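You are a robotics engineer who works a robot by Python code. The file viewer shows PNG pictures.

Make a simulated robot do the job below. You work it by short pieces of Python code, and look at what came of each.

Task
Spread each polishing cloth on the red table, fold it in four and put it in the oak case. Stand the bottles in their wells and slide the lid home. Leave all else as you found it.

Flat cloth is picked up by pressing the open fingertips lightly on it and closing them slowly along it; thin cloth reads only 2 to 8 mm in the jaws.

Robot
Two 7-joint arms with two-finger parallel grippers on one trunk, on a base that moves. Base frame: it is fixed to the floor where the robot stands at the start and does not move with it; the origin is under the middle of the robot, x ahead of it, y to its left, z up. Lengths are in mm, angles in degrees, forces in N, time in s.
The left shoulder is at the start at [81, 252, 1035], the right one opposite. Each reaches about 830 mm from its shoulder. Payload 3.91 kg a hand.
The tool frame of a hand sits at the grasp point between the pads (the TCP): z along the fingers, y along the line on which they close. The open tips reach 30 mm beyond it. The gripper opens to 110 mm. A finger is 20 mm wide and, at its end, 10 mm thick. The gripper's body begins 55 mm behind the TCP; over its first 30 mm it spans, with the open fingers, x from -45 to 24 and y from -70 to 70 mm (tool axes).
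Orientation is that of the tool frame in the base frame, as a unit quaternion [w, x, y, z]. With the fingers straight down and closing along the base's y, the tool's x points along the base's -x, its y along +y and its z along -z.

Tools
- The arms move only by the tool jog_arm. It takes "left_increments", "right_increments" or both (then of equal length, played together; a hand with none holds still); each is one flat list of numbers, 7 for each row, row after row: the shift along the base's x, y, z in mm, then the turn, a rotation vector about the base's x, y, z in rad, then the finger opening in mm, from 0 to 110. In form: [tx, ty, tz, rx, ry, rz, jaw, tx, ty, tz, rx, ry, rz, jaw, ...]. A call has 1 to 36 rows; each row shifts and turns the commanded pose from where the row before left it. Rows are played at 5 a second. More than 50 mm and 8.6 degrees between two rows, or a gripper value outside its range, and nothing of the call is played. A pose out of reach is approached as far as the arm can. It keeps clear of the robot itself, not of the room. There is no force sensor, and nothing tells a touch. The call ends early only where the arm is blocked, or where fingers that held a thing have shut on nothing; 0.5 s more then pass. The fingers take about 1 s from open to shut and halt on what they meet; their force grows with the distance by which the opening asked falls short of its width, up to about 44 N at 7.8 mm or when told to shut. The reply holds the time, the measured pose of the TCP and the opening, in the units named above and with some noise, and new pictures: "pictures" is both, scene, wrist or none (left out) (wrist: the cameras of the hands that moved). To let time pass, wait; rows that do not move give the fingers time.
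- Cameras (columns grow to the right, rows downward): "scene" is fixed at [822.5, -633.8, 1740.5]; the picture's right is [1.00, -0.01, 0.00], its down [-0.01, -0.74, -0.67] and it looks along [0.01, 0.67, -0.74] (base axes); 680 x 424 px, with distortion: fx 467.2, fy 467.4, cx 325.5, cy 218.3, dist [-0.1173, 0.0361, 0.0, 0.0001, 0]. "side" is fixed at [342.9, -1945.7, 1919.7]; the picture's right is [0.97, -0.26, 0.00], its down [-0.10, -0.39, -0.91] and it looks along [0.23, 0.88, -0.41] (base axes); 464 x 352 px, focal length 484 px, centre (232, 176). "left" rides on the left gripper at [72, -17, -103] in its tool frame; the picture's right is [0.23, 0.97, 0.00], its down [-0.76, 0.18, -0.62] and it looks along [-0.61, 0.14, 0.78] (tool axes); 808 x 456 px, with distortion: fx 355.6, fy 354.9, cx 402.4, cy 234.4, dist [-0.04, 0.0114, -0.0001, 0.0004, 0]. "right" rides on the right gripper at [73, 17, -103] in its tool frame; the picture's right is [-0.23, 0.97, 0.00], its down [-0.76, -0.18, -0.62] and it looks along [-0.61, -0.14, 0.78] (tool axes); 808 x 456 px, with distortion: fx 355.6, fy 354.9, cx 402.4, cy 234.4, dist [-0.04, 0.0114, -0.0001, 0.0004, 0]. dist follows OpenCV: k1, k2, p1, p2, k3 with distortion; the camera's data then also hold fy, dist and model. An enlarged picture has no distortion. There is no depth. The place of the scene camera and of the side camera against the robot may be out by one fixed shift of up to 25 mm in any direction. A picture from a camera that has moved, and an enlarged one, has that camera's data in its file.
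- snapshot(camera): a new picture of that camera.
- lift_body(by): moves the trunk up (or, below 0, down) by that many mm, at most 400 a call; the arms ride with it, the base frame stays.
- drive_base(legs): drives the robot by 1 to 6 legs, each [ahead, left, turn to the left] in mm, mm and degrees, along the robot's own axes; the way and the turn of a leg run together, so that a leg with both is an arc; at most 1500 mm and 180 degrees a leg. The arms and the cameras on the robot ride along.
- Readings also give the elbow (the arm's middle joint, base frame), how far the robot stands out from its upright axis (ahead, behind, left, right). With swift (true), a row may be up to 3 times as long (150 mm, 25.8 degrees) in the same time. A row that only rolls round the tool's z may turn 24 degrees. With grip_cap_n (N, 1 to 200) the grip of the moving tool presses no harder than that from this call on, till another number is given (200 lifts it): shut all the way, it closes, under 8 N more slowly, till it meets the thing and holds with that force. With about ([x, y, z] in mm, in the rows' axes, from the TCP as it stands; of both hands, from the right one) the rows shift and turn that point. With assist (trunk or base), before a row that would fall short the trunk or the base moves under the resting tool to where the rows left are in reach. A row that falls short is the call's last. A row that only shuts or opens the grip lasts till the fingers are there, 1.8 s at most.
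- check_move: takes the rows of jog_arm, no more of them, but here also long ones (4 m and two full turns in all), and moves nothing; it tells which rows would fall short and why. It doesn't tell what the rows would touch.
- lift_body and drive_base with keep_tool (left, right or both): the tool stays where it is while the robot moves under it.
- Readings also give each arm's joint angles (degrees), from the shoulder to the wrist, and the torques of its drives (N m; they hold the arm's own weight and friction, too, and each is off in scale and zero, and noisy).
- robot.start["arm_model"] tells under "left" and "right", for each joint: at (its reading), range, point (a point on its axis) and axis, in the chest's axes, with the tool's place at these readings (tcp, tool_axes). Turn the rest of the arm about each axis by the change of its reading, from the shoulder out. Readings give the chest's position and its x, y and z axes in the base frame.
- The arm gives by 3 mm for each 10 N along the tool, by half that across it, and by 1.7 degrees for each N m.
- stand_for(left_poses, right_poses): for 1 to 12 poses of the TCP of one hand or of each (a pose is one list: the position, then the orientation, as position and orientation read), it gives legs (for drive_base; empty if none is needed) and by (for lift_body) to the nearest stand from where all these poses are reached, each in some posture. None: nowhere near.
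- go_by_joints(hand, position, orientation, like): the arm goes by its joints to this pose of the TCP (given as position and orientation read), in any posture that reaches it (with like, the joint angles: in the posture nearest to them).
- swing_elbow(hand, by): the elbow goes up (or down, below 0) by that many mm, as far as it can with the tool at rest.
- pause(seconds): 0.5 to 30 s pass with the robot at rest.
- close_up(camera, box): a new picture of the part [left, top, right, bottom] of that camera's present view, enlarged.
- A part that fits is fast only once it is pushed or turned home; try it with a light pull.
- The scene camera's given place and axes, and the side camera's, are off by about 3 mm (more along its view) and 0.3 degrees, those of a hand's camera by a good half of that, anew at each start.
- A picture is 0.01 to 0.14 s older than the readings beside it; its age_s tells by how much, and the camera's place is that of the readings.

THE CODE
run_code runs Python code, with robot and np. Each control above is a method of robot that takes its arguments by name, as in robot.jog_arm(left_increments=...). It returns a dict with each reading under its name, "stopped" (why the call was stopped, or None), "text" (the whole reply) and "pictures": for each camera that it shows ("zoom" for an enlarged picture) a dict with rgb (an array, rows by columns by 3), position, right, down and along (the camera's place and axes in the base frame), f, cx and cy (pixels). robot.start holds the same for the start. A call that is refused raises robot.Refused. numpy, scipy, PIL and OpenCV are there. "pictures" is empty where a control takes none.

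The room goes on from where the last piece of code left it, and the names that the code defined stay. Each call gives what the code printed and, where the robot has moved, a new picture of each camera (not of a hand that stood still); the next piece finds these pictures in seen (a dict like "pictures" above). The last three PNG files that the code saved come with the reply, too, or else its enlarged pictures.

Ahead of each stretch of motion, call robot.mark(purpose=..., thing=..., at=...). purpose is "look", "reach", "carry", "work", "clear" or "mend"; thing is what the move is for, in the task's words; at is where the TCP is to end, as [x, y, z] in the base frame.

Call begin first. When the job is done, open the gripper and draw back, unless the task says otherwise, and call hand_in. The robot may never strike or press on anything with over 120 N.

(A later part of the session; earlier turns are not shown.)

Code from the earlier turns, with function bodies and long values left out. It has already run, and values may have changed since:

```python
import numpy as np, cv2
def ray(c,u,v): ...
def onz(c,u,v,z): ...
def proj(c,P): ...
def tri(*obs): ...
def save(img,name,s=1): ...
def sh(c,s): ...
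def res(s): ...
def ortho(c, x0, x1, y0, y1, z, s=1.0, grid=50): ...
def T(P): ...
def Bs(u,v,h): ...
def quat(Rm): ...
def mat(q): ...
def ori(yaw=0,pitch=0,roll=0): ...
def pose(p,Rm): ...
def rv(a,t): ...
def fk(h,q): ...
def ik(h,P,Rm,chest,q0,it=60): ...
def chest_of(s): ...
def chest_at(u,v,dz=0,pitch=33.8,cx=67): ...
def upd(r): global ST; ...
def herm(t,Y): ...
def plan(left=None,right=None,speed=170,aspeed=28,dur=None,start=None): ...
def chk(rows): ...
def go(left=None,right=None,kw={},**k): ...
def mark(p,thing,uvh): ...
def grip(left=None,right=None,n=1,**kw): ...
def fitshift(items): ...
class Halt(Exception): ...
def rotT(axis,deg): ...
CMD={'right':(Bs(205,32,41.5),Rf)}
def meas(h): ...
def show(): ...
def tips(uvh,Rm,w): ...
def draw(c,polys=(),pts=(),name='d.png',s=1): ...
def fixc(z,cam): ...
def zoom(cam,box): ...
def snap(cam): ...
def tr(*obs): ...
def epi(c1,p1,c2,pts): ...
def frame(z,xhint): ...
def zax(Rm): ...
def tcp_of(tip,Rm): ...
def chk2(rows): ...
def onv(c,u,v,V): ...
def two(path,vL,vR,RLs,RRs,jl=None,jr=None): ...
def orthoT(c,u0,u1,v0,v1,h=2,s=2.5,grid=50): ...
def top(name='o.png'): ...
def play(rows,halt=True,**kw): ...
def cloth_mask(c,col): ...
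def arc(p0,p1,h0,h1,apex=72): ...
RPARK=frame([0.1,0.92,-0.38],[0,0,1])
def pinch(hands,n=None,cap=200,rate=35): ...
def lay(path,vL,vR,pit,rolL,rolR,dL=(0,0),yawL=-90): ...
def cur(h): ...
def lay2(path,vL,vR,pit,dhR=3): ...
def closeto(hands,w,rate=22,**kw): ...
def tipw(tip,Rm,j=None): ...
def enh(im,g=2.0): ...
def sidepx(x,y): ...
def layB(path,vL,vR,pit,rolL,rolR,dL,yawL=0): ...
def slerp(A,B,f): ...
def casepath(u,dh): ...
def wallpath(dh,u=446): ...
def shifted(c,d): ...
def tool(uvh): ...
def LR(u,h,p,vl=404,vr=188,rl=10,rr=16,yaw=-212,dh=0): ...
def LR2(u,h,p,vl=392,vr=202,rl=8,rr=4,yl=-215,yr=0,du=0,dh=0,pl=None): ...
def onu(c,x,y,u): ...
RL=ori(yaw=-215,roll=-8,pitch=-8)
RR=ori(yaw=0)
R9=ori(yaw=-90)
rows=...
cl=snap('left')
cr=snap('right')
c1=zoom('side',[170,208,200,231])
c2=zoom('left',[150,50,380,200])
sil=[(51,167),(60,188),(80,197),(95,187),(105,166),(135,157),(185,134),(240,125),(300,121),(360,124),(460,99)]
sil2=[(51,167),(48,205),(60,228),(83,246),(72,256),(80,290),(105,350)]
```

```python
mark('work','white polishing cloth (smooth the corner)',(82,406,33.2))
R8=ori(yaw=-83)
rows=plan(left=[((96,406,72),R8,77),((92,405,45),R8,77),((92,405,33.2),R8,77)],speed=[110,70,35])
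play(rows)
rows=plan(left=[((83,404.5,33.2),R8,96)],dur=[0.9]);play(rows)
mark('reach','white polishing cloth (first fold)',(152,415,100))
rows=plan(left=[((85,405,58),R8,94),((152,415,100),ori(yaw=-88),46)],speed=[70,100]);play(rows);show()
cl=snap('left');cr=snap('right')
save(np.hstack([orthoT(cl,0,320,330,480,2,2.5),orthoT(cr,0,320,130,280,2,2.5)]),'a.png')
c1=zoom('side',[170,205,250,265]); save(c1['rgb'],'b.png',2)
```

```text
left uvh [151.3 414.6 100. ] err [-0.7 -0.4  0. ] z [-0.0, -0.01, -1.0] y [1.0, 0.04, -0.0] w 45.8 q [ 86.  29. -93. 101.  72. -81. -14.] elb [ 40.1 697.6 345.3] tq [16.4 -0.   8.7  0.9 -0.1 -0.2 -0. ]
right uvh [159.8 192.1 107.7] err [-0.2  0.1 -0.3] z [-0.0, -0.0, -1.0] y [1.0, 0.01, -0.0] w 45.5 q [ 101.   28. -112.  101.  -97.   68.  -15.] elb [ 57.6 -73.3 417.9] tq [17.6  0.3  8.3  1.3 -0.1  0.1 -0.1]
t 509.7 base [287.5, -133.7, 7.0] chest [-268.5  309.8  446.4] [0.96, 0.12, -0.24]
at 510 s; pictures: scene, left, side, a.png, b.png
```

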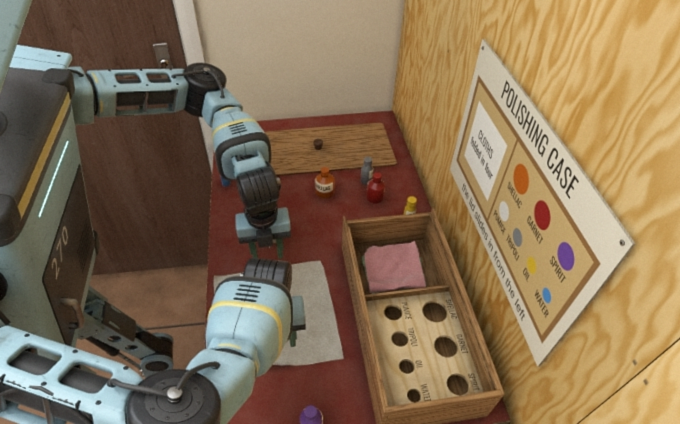

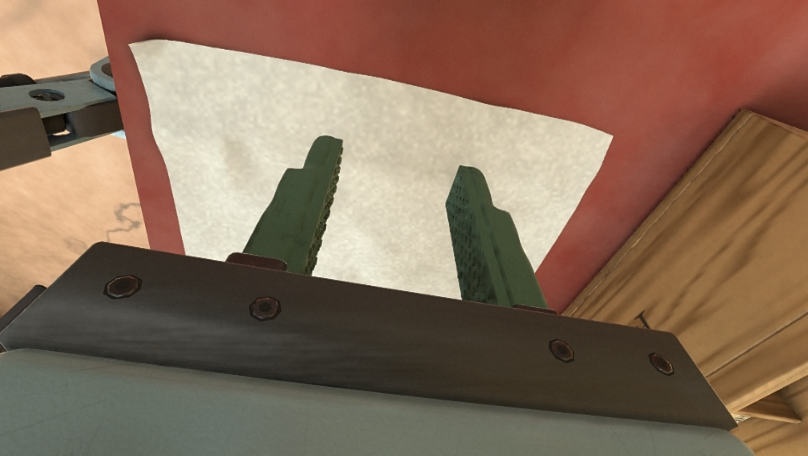

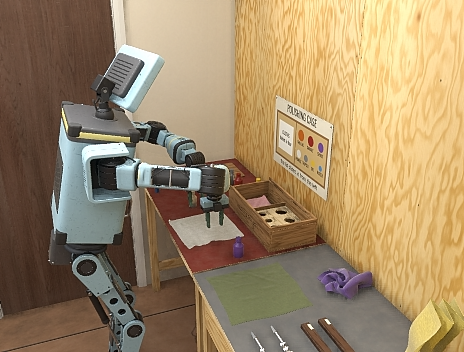

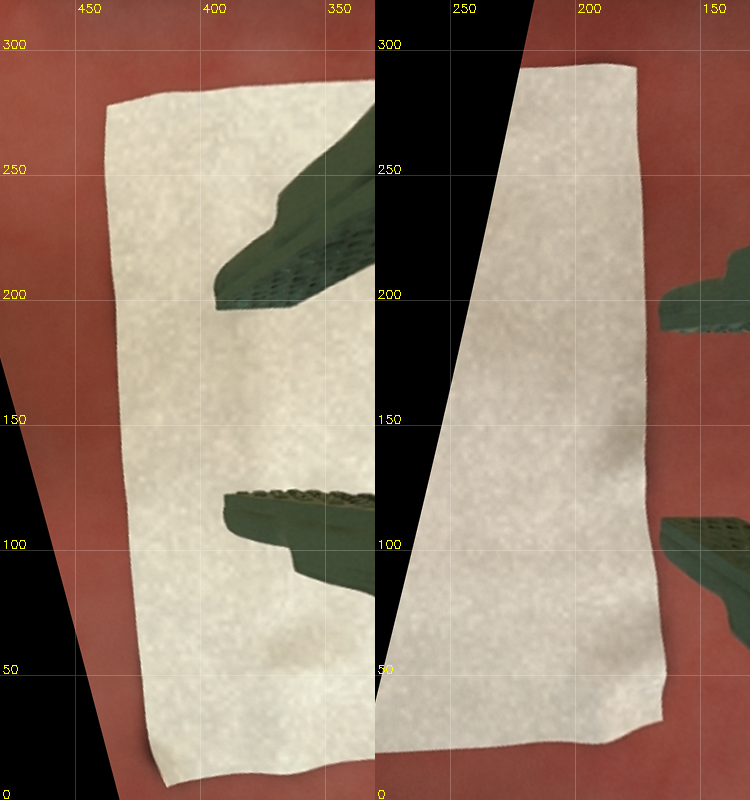

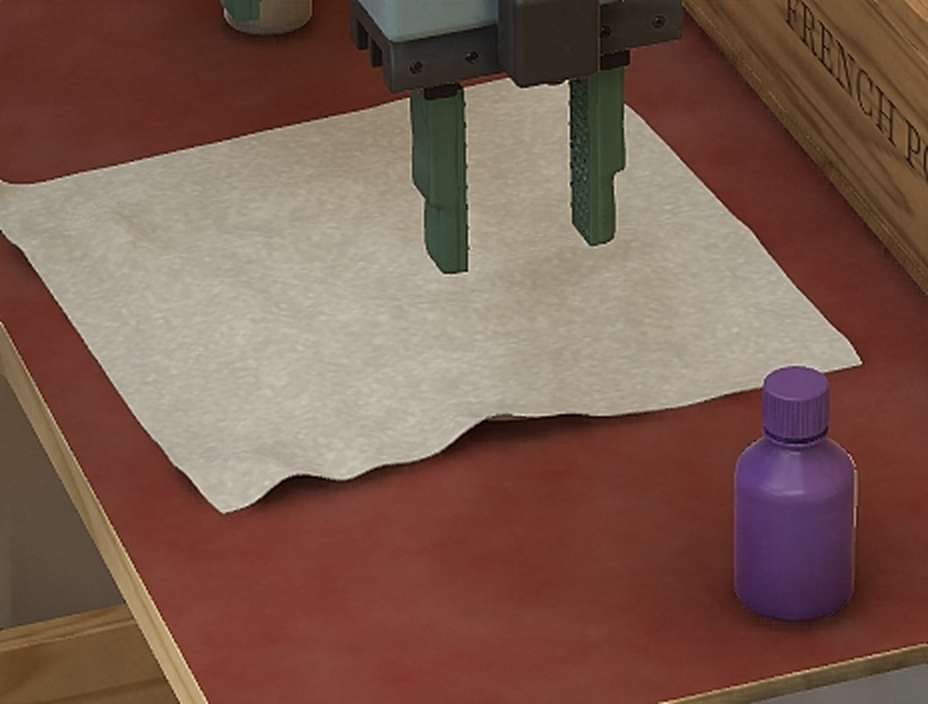

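```python
RF=ori(yaw=-86.5)
mark('reach','white polishing cloth (first fold)',(144.5,415,32.7))
rows=plan(left=[((144.5,415,50),RF,46),((144.5,415,32.7),RF,46)],right=[((159,188,53),RF,46),((159,188,35.5),RF,46)],speed=[90,35])
play(rows)
mark('work','white polishing cloth (first fold)',(144.5,415,32.7))
closeto(['left','right'],20,rate=22);pinch(['left','right'],rate=22);show()
cl=snap('left');cr=snap('right')
c1=zoom('side',[165,200,250,265]); save(c1['rgb'],'b.png',2)
```

```text
left uvh [144.  414.   35.3] err [-0.5 -1.   2.6] z [0.0, -0.0, -1.0] y [1.0, 0.06, 0.0] w 1.8 q [ 80.  27. -97.  96.  67. -75. -13.] elb [ 33.  688.3 315.9] tq [13.2 -0.4  6.7  1.1  0.  -0.2 -0.1]
right uvh [159.2 188.9  38.5] err [0.2 0.9 3. ] z [0.0, 0.0, -1.0] y [1.0, 0.06, 0.0] w 1.8 q [  94.   25. -116.   95. -102.   62.  -20.] elb [ 57.2 -60.1 379.9] tq [14.8  0.8  5.8  1.5 -0.2  0.1 -0.1]
t 516.4 base [287.5, -133.7, 7.0] chest [-269.3  310.1  446.3] [0.96, 0.12, -0.23]
at 516 s; pictures: scene, right, left, side, b.png
```

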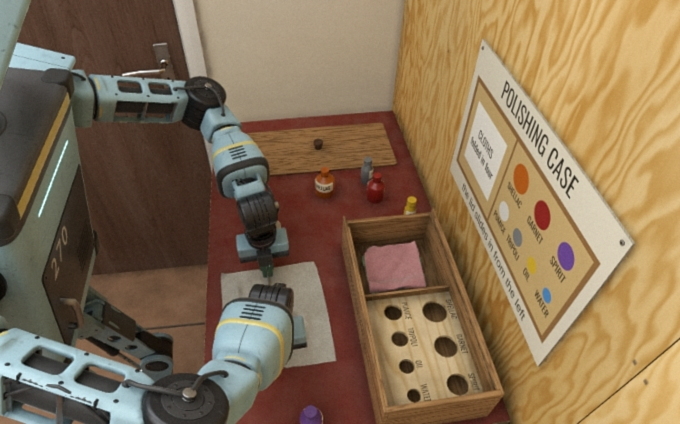

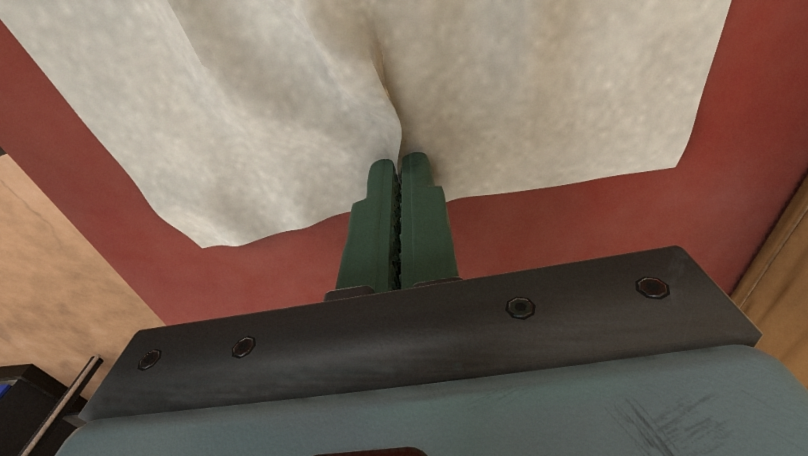

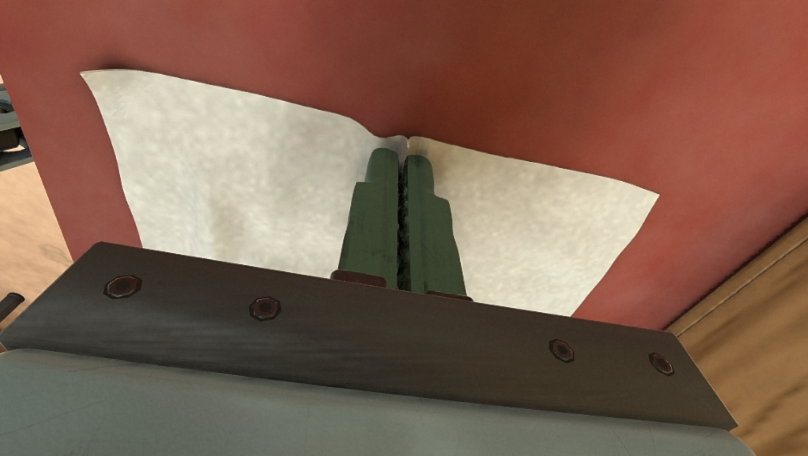

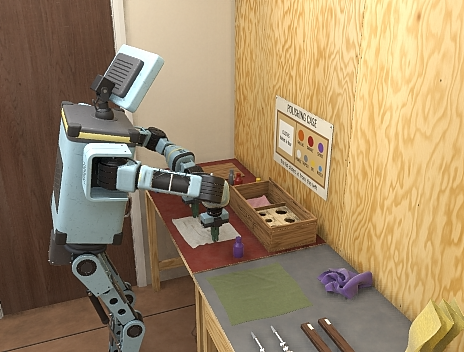

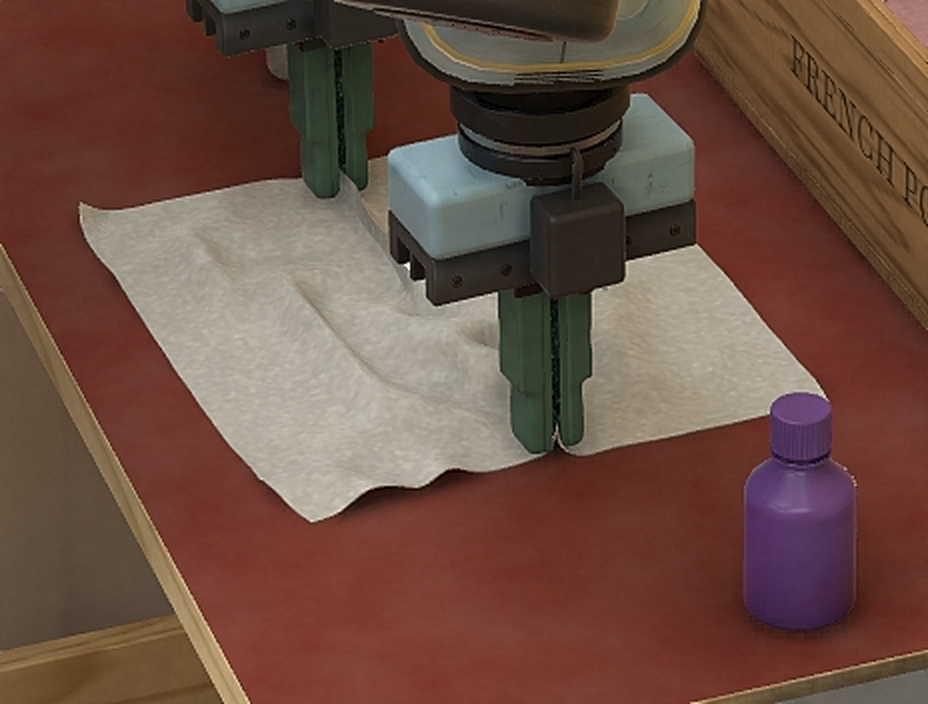

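```python
vL,vR=415,187.5
mark('work','white polishing cloth (first fold)',(65,vL,172))
rows=plan(left=[((140,vL,80),ori(yaw=-87.5),None),((105,vL,145),R9,None),((65,vL,172),R9,None)],right=[((150,vR,83),ori(yaw=-87.5),None),((108,vR,148),R9,None),((65,vR,175),R9,None)],speed=[70,100,80])
play(rows);show()
c1=zoom('side',[160,180,250,255]); save(c1['rgb'],'b.png',2)
```

```text
left uvh [ 64.3 414.  172.6] err [-0.7 -1.   0.6] z [-0.0, -0.0, -1.0] y [1.0, -0.0, -0.0] w 1.8 q [ 91.  34. -91. 124.  76. -89.   0.] elb [ 36.9 721.2 375. ] tq [14.3 -0.6  8.4 -0.1  0.  -0.2 -0.1]
right uvh [ 64.9 186.6 175.4] err [-0.1 -0.9  0.4] z [0.0, -0.0, -1.0] y [1.0, 0.01, 0.0] w 1.8 q [ 110.   34. -112.  126.  -97.   72.    1.] elb [  41.5 -105.2  462. ] tq [14.4 -0.3  7.8  1.1 -0.1  0.1 -0.2]
t 519.2 base [287.5, -133.7, 7.0] chest [-268.4  309.9  446.1] [0.96, 0.12, -0.24]
at 520 s; pictures: scene, right, left, side, b.png
```

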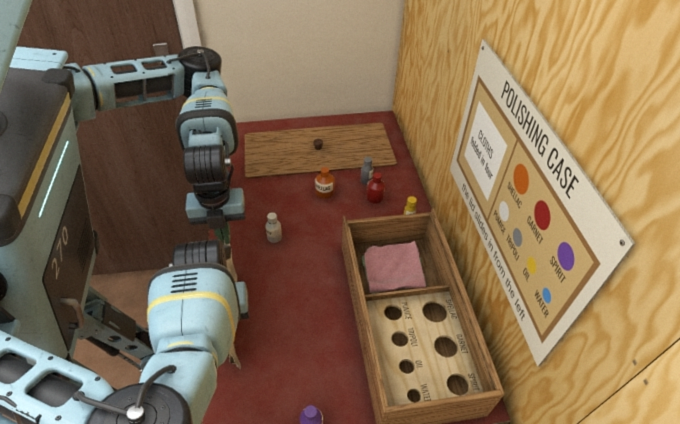

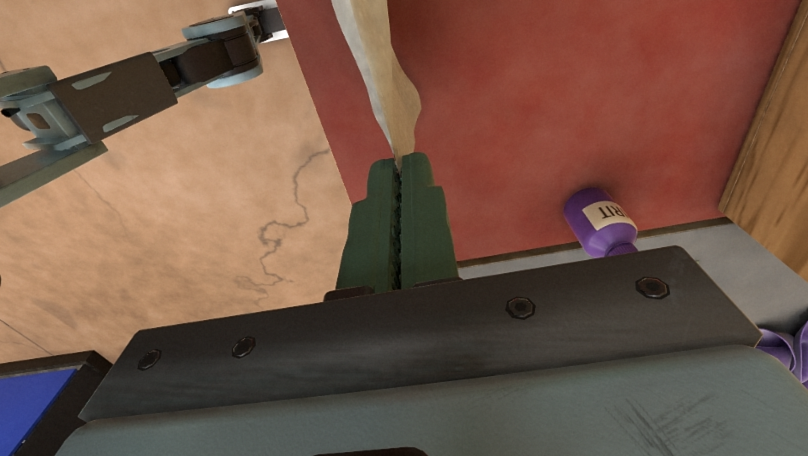

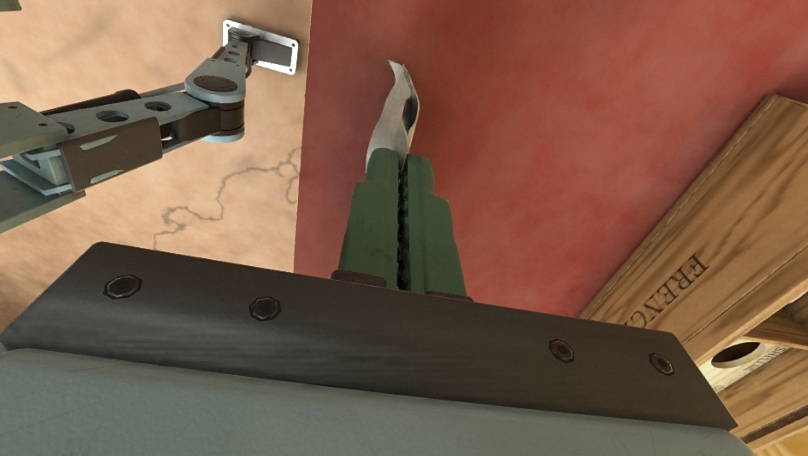

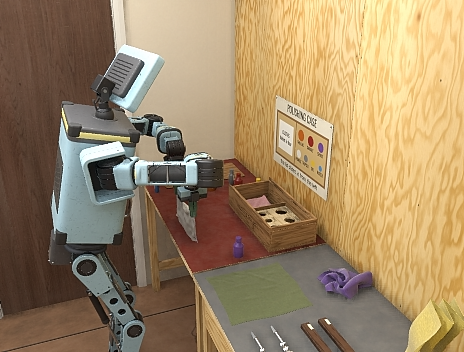

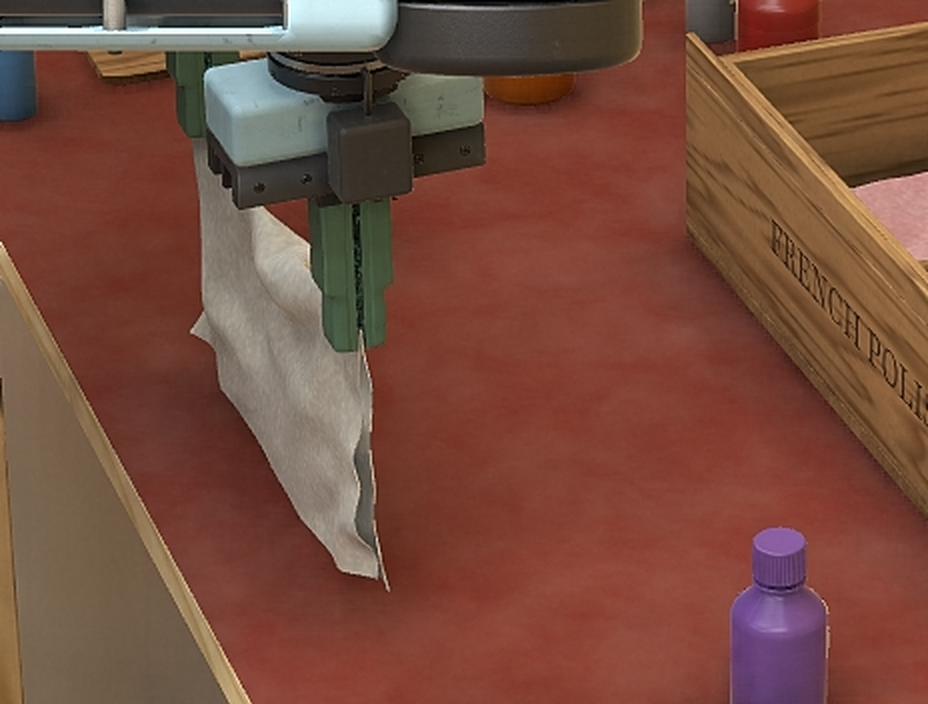

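```python
mark('work','white polishing cloth (first fold)',(229,vL,46))
rows=plan(**lay2([(82,120),(130,98),(188,52),(220,17)],vL,vR,[-7,-11,-16,-18]),speed=[80,100,100,70])
play(rows);show()
a=top()
c1=zoom('side',[170,195,260,265]); save(c1['rgb'],'b.png',2)
```

```text
left uvh [228.6 413.9  46.1] err [-0.7 -1.1  0.6] z [-0.31, 0.0, -0.95] y [0.95, 0.0, -0.31] w 1.8 q [ 82.  12. -91.  55.  88. -86. -47.] elb [ 59.6 600.8 321.1] tq [19.7 -0.4  6.7  0.4  0.1 -0.4 -0. ]
right uvh [228.8 187.3  48. ] err [-0.5 -0.2 -0.5] z [-0.31, -0.0, -0.95] y [0.95, 0.0, -0.31] w 1.8 q [  90.   13. -108.   57.  -77.   78.  -48.] elb [ 70.6   8.9 357.1] tq [20.5  0.5  6.7  1.   0.1  0.3 -0.1]
t 522.8 base [287.5, -133.7, 7.0] chest [-268.8  309.9  446.5] [0.97, 0.12, -0.23]
at 523 s; pictures: scene, right, left, side, o.png, b.png
```

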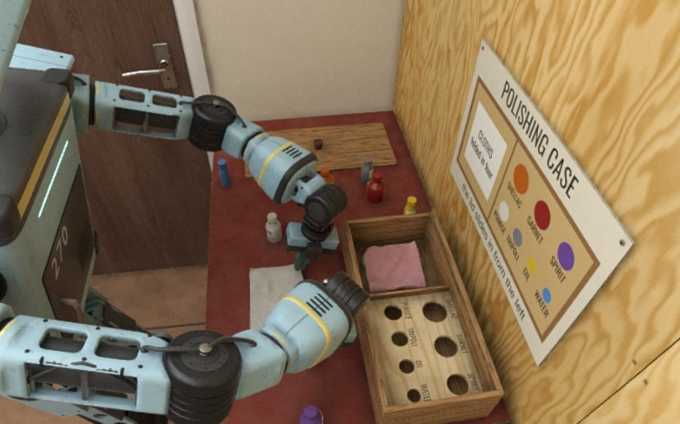

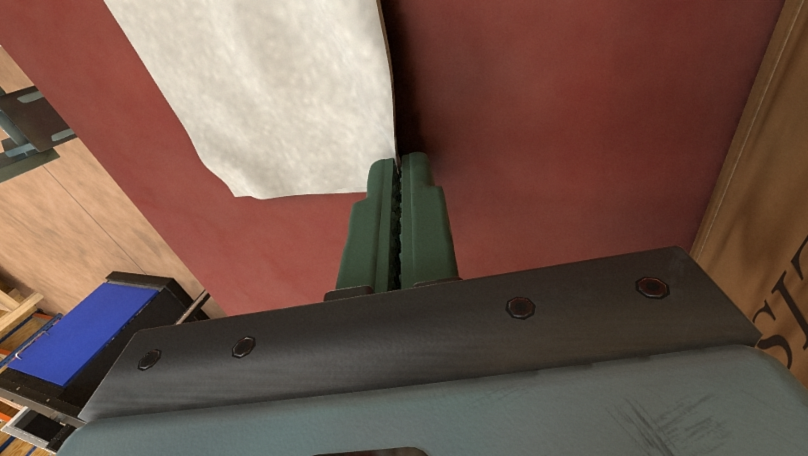

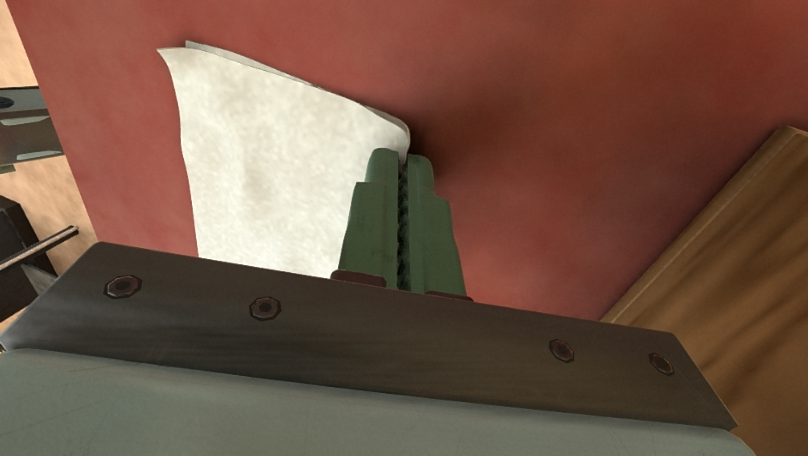

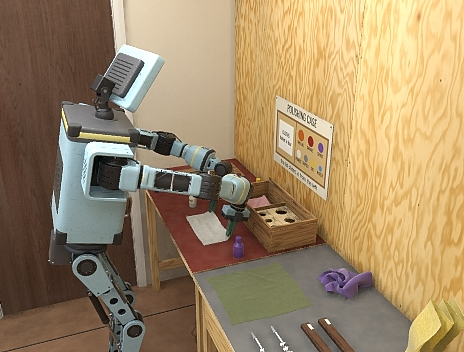

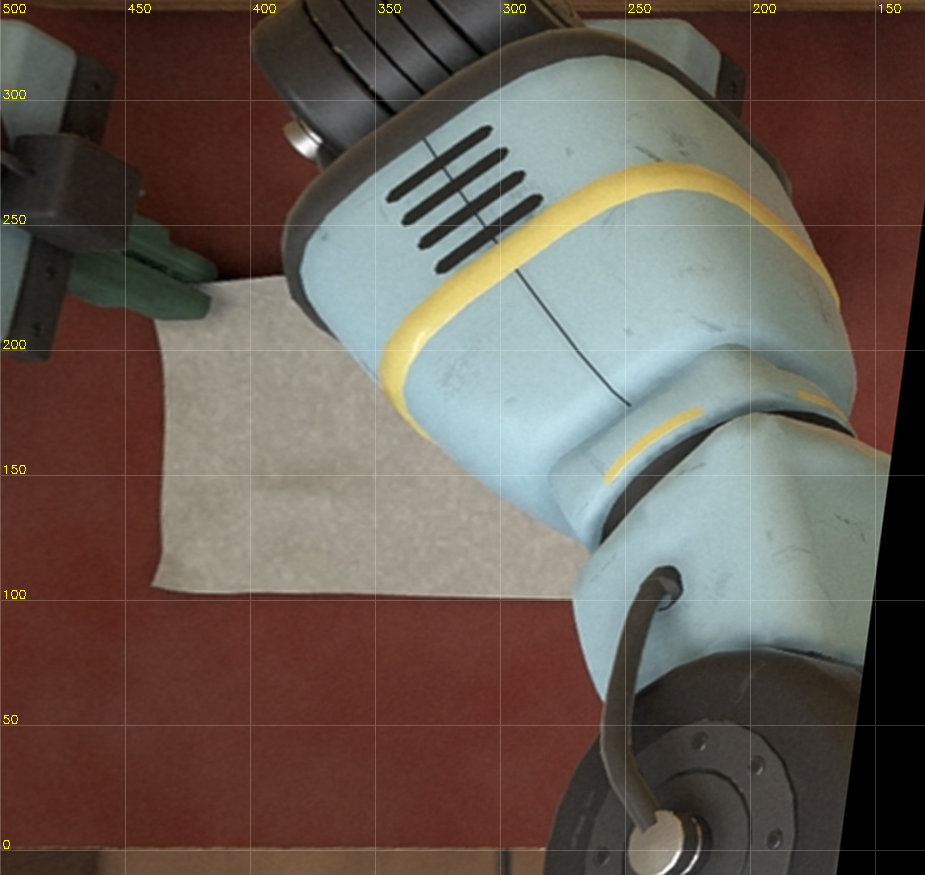

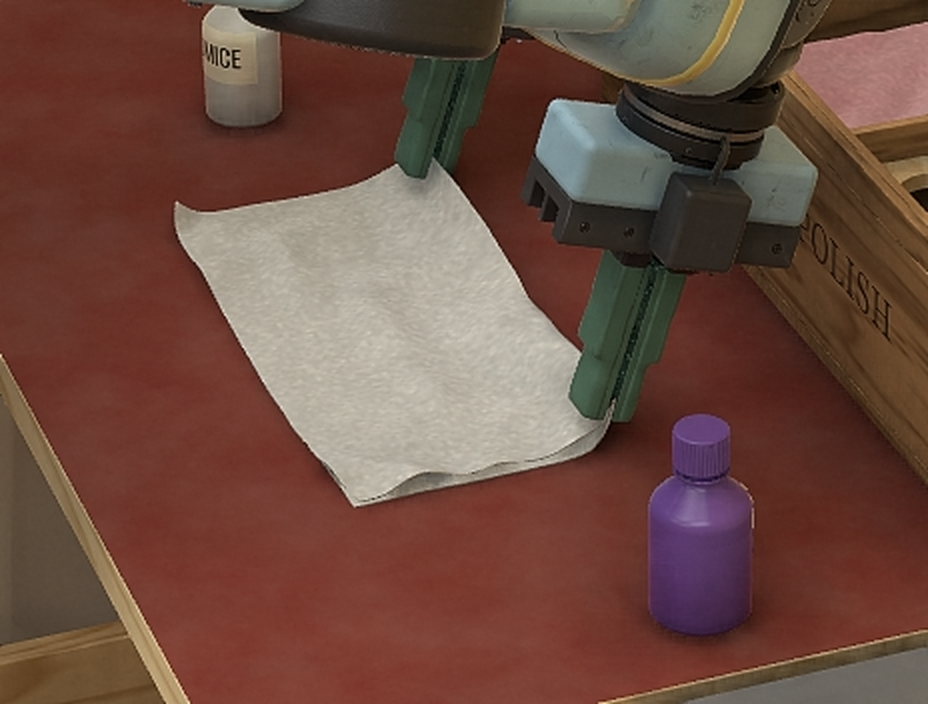

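```python
R18=ori(yaw=-90,pitch=-18);R00=ori(yaw=0)
mark('clear','white polishing cloth',(232,vL,100))
pl,pr=T(cur('left')[0]),T(cur('right')[0])
rows=plan(left=[(pl+[4,0,0],R18,36),(pl+[8,0,45],R18,38)],right=[(pr+[4,0,0],R18,36),(pr+[8,0,45],R18,38)],dur=[0.9,0.6])
play(rows)
mark('reach','white polishing cloth (second fold)',(168,302,100))
rows=plan(left=[((215,400,135),slerp(R18,R00,0.25),50),((185,345,130),slerp(R18,R00,0.65),70),((168,302,100),R00,84)],
          right=[((215,165,160),slerp(R18,RPARK,0.25),40),((185,80,225),slerp(R18,RPARK,0.65),44),((160,0,250),RPARK,44)],speed=150,aspeed=40)
chk2(rows);play(rows);show()
a=top()
cl=snap('left');save(orthoT(cl,60,280,150,460,4,2.5),'a.png')
c1=zoom('side',[170,195,260,265]); save(c1['rgb'],'b.png',2)
```

```text
15 every row is in reach
left uvh [167.  301.3 100. ] err [-1.  -0.7  0. ] z [0.0, 0.0, -1.0] y [0.0, 1.0, 0.0] w 84.8 q [ 86.  10. -92.  84.  73. -83.  76.] elb [ 67.2 588.7 336.9] tq [17.4 -1.4  8.5  0.7  0.  -0.1 -0.1]
right uvh [159.8  -0.9 249.5] err [-0.2 -0.9 -0.5] z [0.1, 0.92, -0.38] y [0.99, -0.11, 0.0] w 44.7 q [ 76.  76. -78.  97. -27.  59. -93.] elb [-148.1 -257.7  396.9] tq [11.6  6.   8.7  1.8  0.7  0.1 -0.1]
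t 528.8 base [287.5, -133.7, 7.0] chest [-268.4  310.   446.1] [0.96, 0.12, -0.24]
at 529 s; pictures: scene, right, left, side, o.png, a.png, b.png
```

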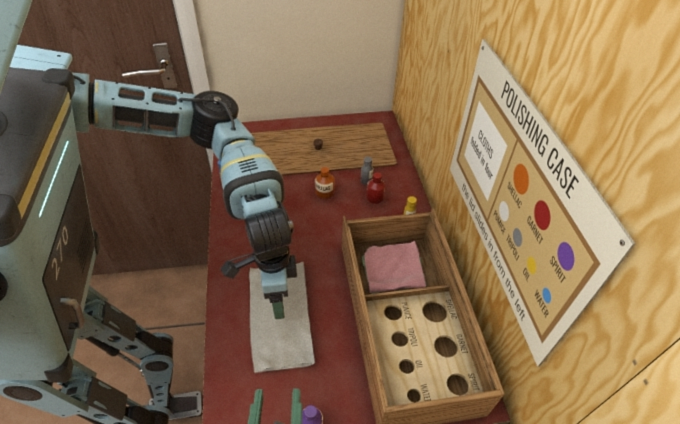

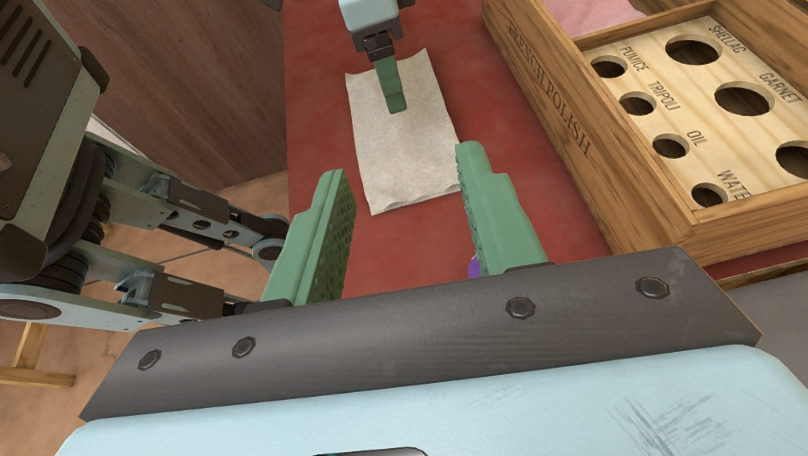

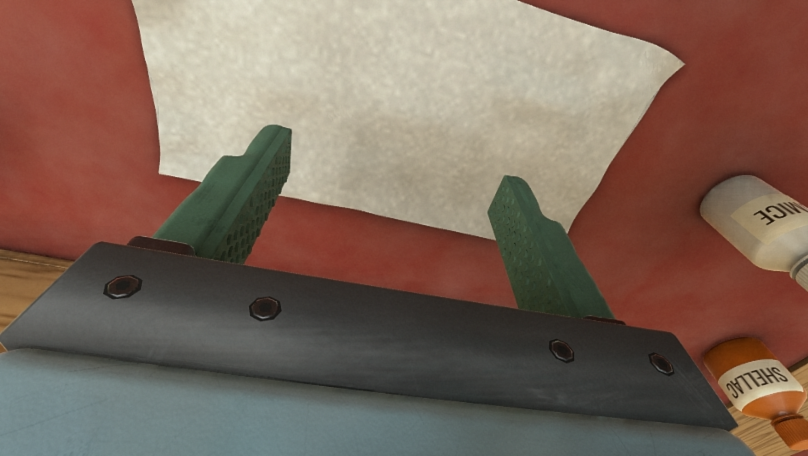

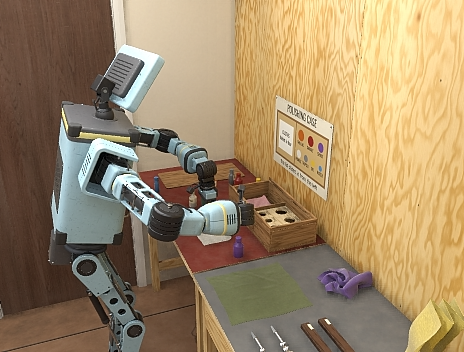

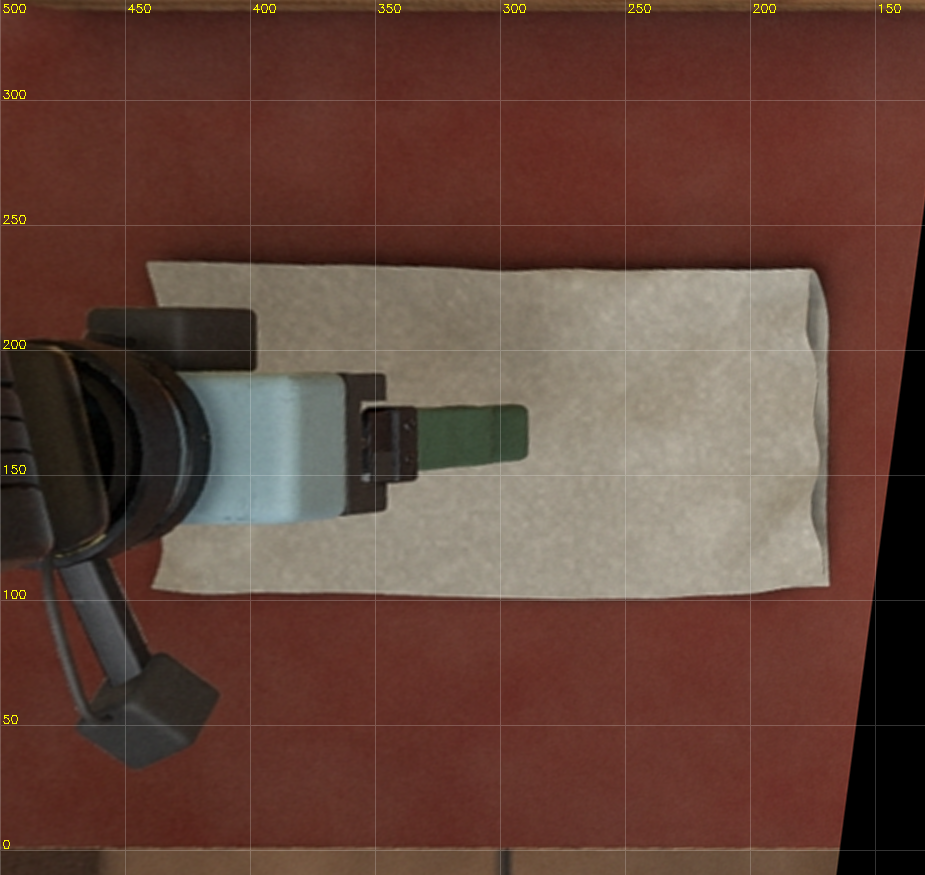

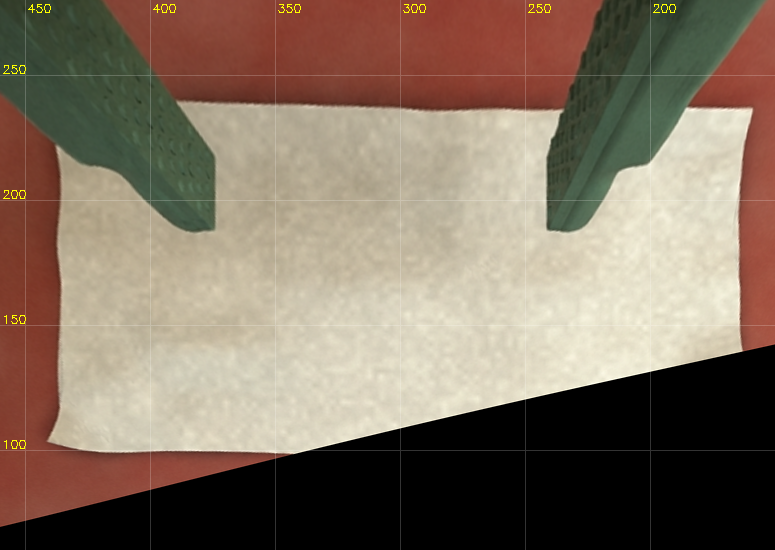

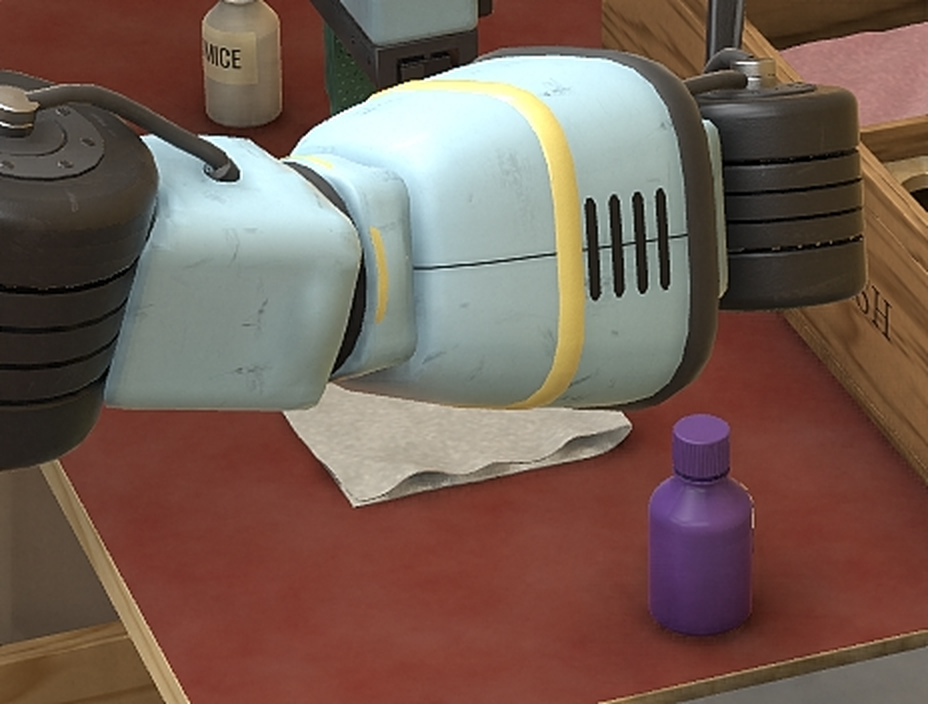

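```python
mark('reach','white polishing cloth (second fold)',(169,300.5,33))
play(plan(left=[((169,300.5,52),R00,84),((169,300.5,33),R00,84)],speed=[90,35]))
mark('work','white polishing cloth (second fold)',(169,300.5,33))
closeto(['left'],36,rate=25)
cA=snap('left')
closeto(['left'],18);pinch(['left'],rate=22);show()
save(cA['rgb'],'a.png')
c1=zoom('scene',[235,250,335,380]); save(c1['rgb'],'b.png',1.5)
```

```text
left uvh [168.6 299.   35.1] err [-0.4 -1.5  2. ] z [0.0, -0.0, -1.0] y [0.0, 1.0, -0.0] w 2.6 q [ 80.   7. -96.  77.  69. -77.  73.] elb [ 55.6 575.  306.1] tq [15.  -2.9  6.8  0.4 -0.1  0.1 -0.1]
right uvh [159.6  -0.8 249.5] err [-0.4 -0.8 -0.5] z [0.1, 0.92, -0.38] y [0.99, -0.11, 0.0] w 44.7 q [ 76.  76. -78.  97. -27.  59. -93.] elb [-148.  -257.8  396.9] tq [11.1  5.9  9.2  1.9  0.8  0.1 -0.1]
t 537.1 base [287.5, -133.7, 7.0] chest [-269.3  310.1  446.9] [0.97, 0.12, -0.23]
at 537 s; pictures: scene, left, side, a.png, b.png
```

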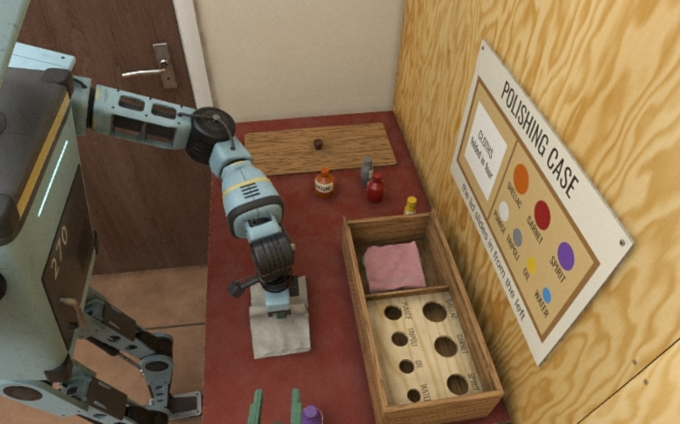

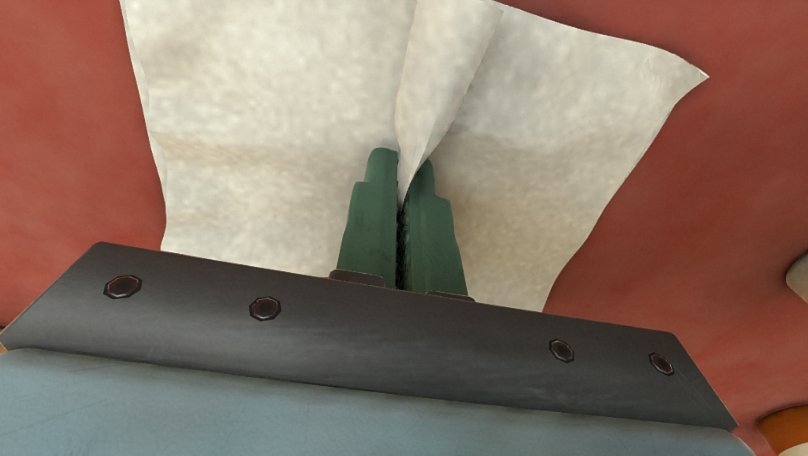

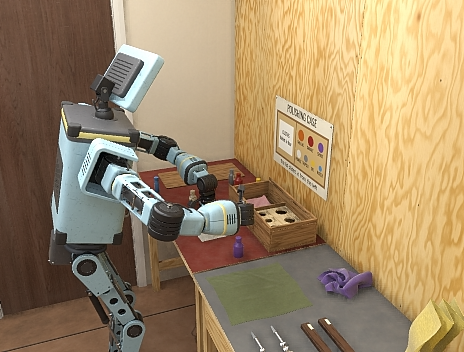

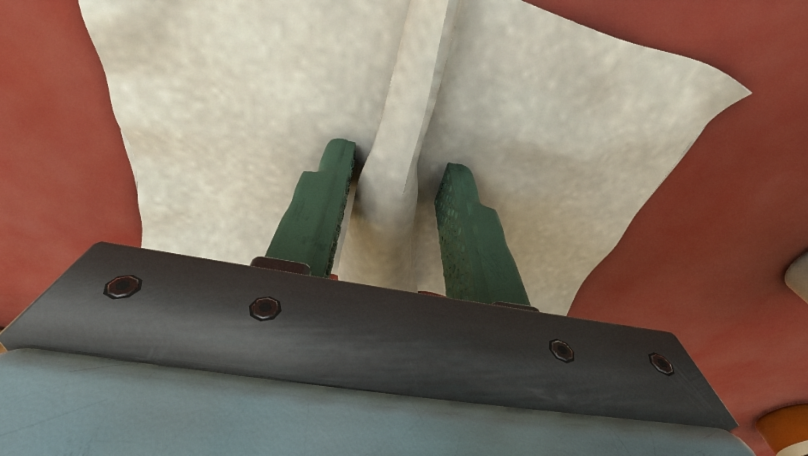

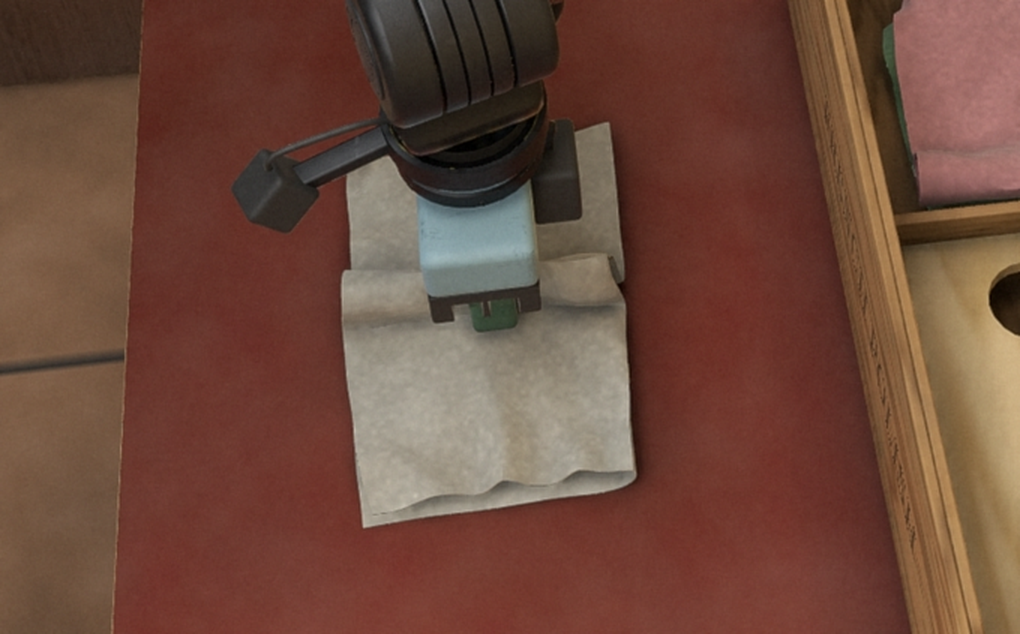

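```python
mark('work','white polishing cloth (second fold)',(180,312,215))
play(plan(left=[((169,300.5,70),R00,None),((170,301,150),R00,None),((180,312,215),R00,None)],speed=[45,65,80]));show()
c1=zoom('side',[170,170,250,240]); save(c1['rgb'],'b.png',2)
c2=zoom('right',[300,0,520,200]); save(c2['rgb'],'a.png',1)
```

```text
left uvh [179.1 310.7 215.2] err [-0.9 -1.3  0.2] z [0.0, -0.0, -1.0] y [0.0, 1.0, -0.0] w 2.6 q [ 95.  12. -86.  89.  82. -92.  77.] elb [ 79.  603.4 395.9] tq [18.1 -0.5  9.3 -0.   0.  -0.2 -0. ]
right uvh [159.9  -0.8 249.3] err [-0.1 -0.8 -0.7] z [0.1, 0.92, -0.38] y [0.99, -0.11, 0.0] w 44.7 q [ 76.  76. -78.  97. -27.  59. -93.] elb [-148.  -257.8  396.9] tq [11.7  6.   8.9  2.   0.8  0.1 -0.1]
t 540.5 base [287.5, -133.7, 7.0] chest [-268.9  310.1  446.6] [0.97, 0.12, -0.23]
at 541 s; pictures: scene, left, side, b.png, a.png
```

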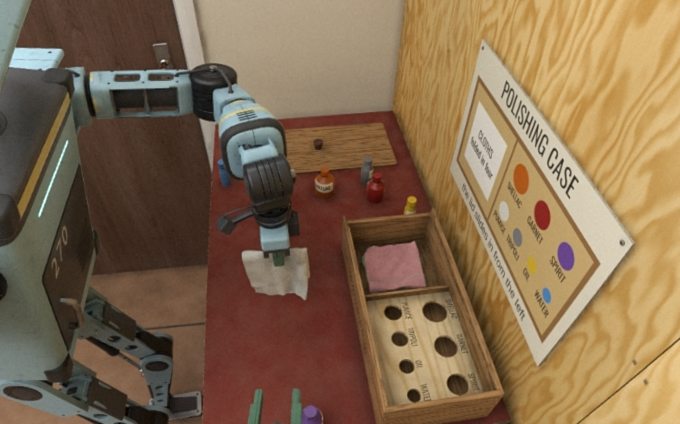

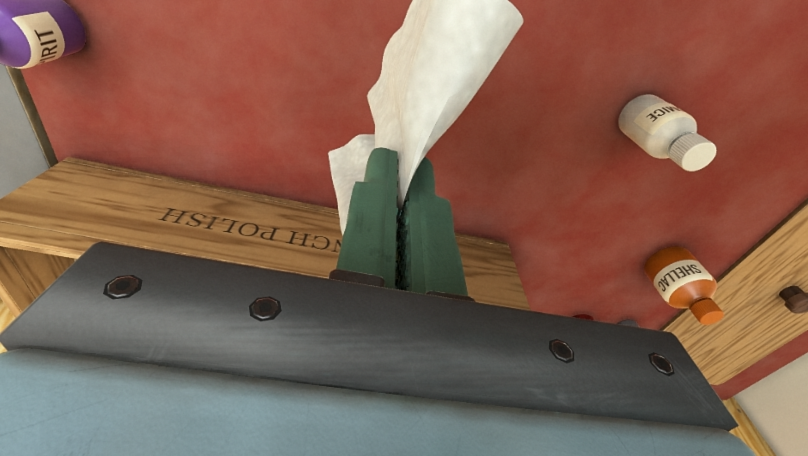

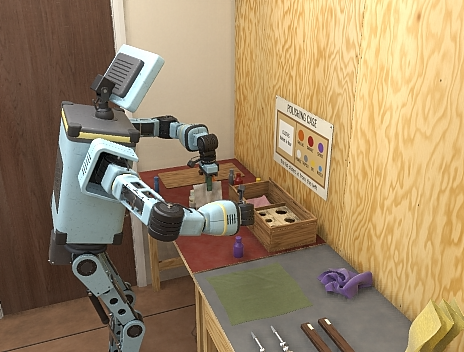

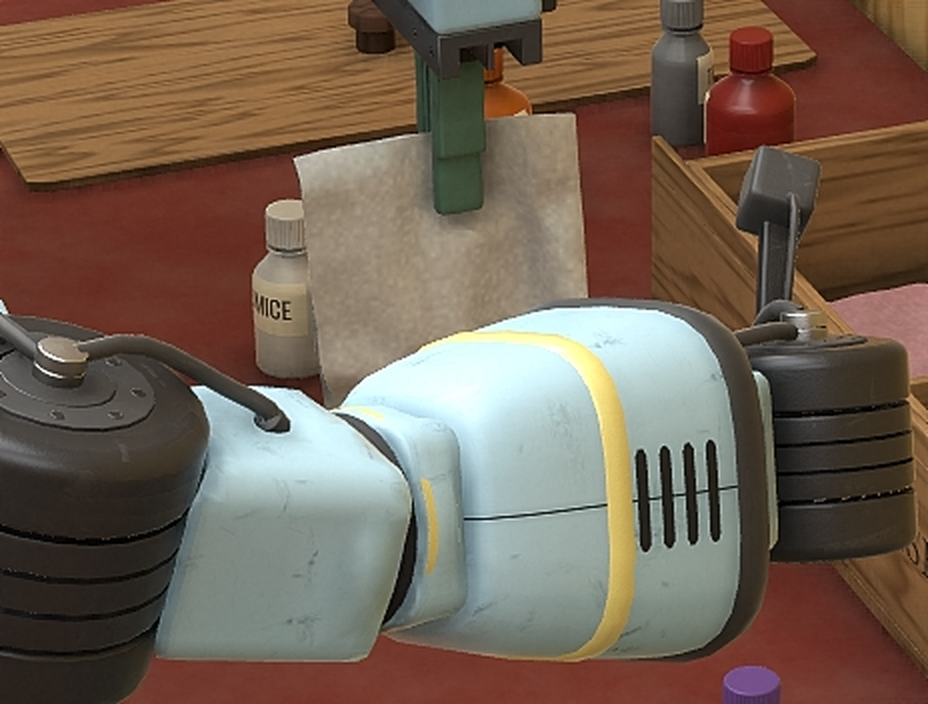

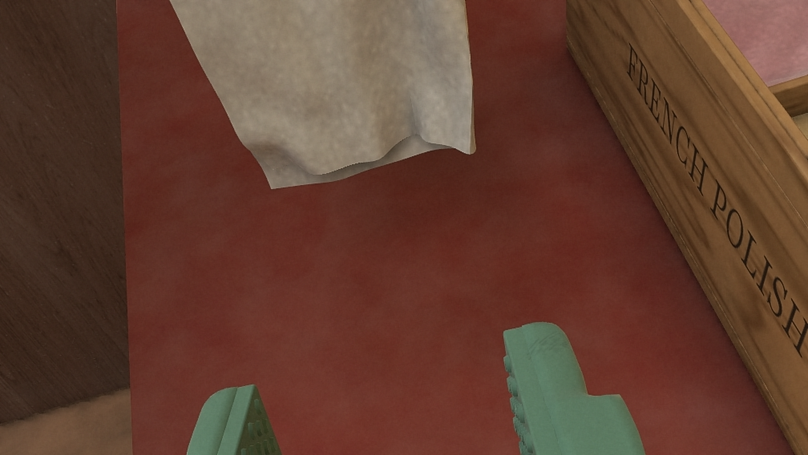

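```python
mark('carry','white polishing cloth',(432,512,266))
play(plan(left=[((215,400,255),R00,None),((257,512,266),R00,None)],speed=[140,140]))
r=upd(robot.drive_base(legs=[[175,0,0]]));CMD.clear();show()
c1=zoom('side',[215,150,305,230]); save(c1['rgb'],'b.png',2)
c2=zoom('scene',[330,170,450,320]); save(c2['rgb'],'a.png',1.5)
```

```text
left uvh [428.6 511.4 266. ] err  z [0.0, 0.0, -1.0] y [-0.0, 1.0, 0.0] w 2.6 q [ 99.  35. -80.  86.  86. -97.  51.] elb [210.9 728.3 423. ] tq [18.6 -0.4  8.9 -0.8  0.  -0.3 -0.1]
right uvh [332.2  -0.5 249.3] err  z [0.1, 0.92, -0.38] y [0.99, -0.11, 0.0] w 44.7 q [ 76.  76. -78.  97. -27.  59. -93.] elb [  24.2 -257.3  396.8] tq [11.2  5.9  9.2  2.1  0.8  0.2 -0.1]
t 545.2 base [452.3, -118.7, 6.9] chest [-96.6 310.  446.9] [0.97, 0.12, -0.23]
at 546 s; pictures: scene, right, left, side, b.png, a.png
```

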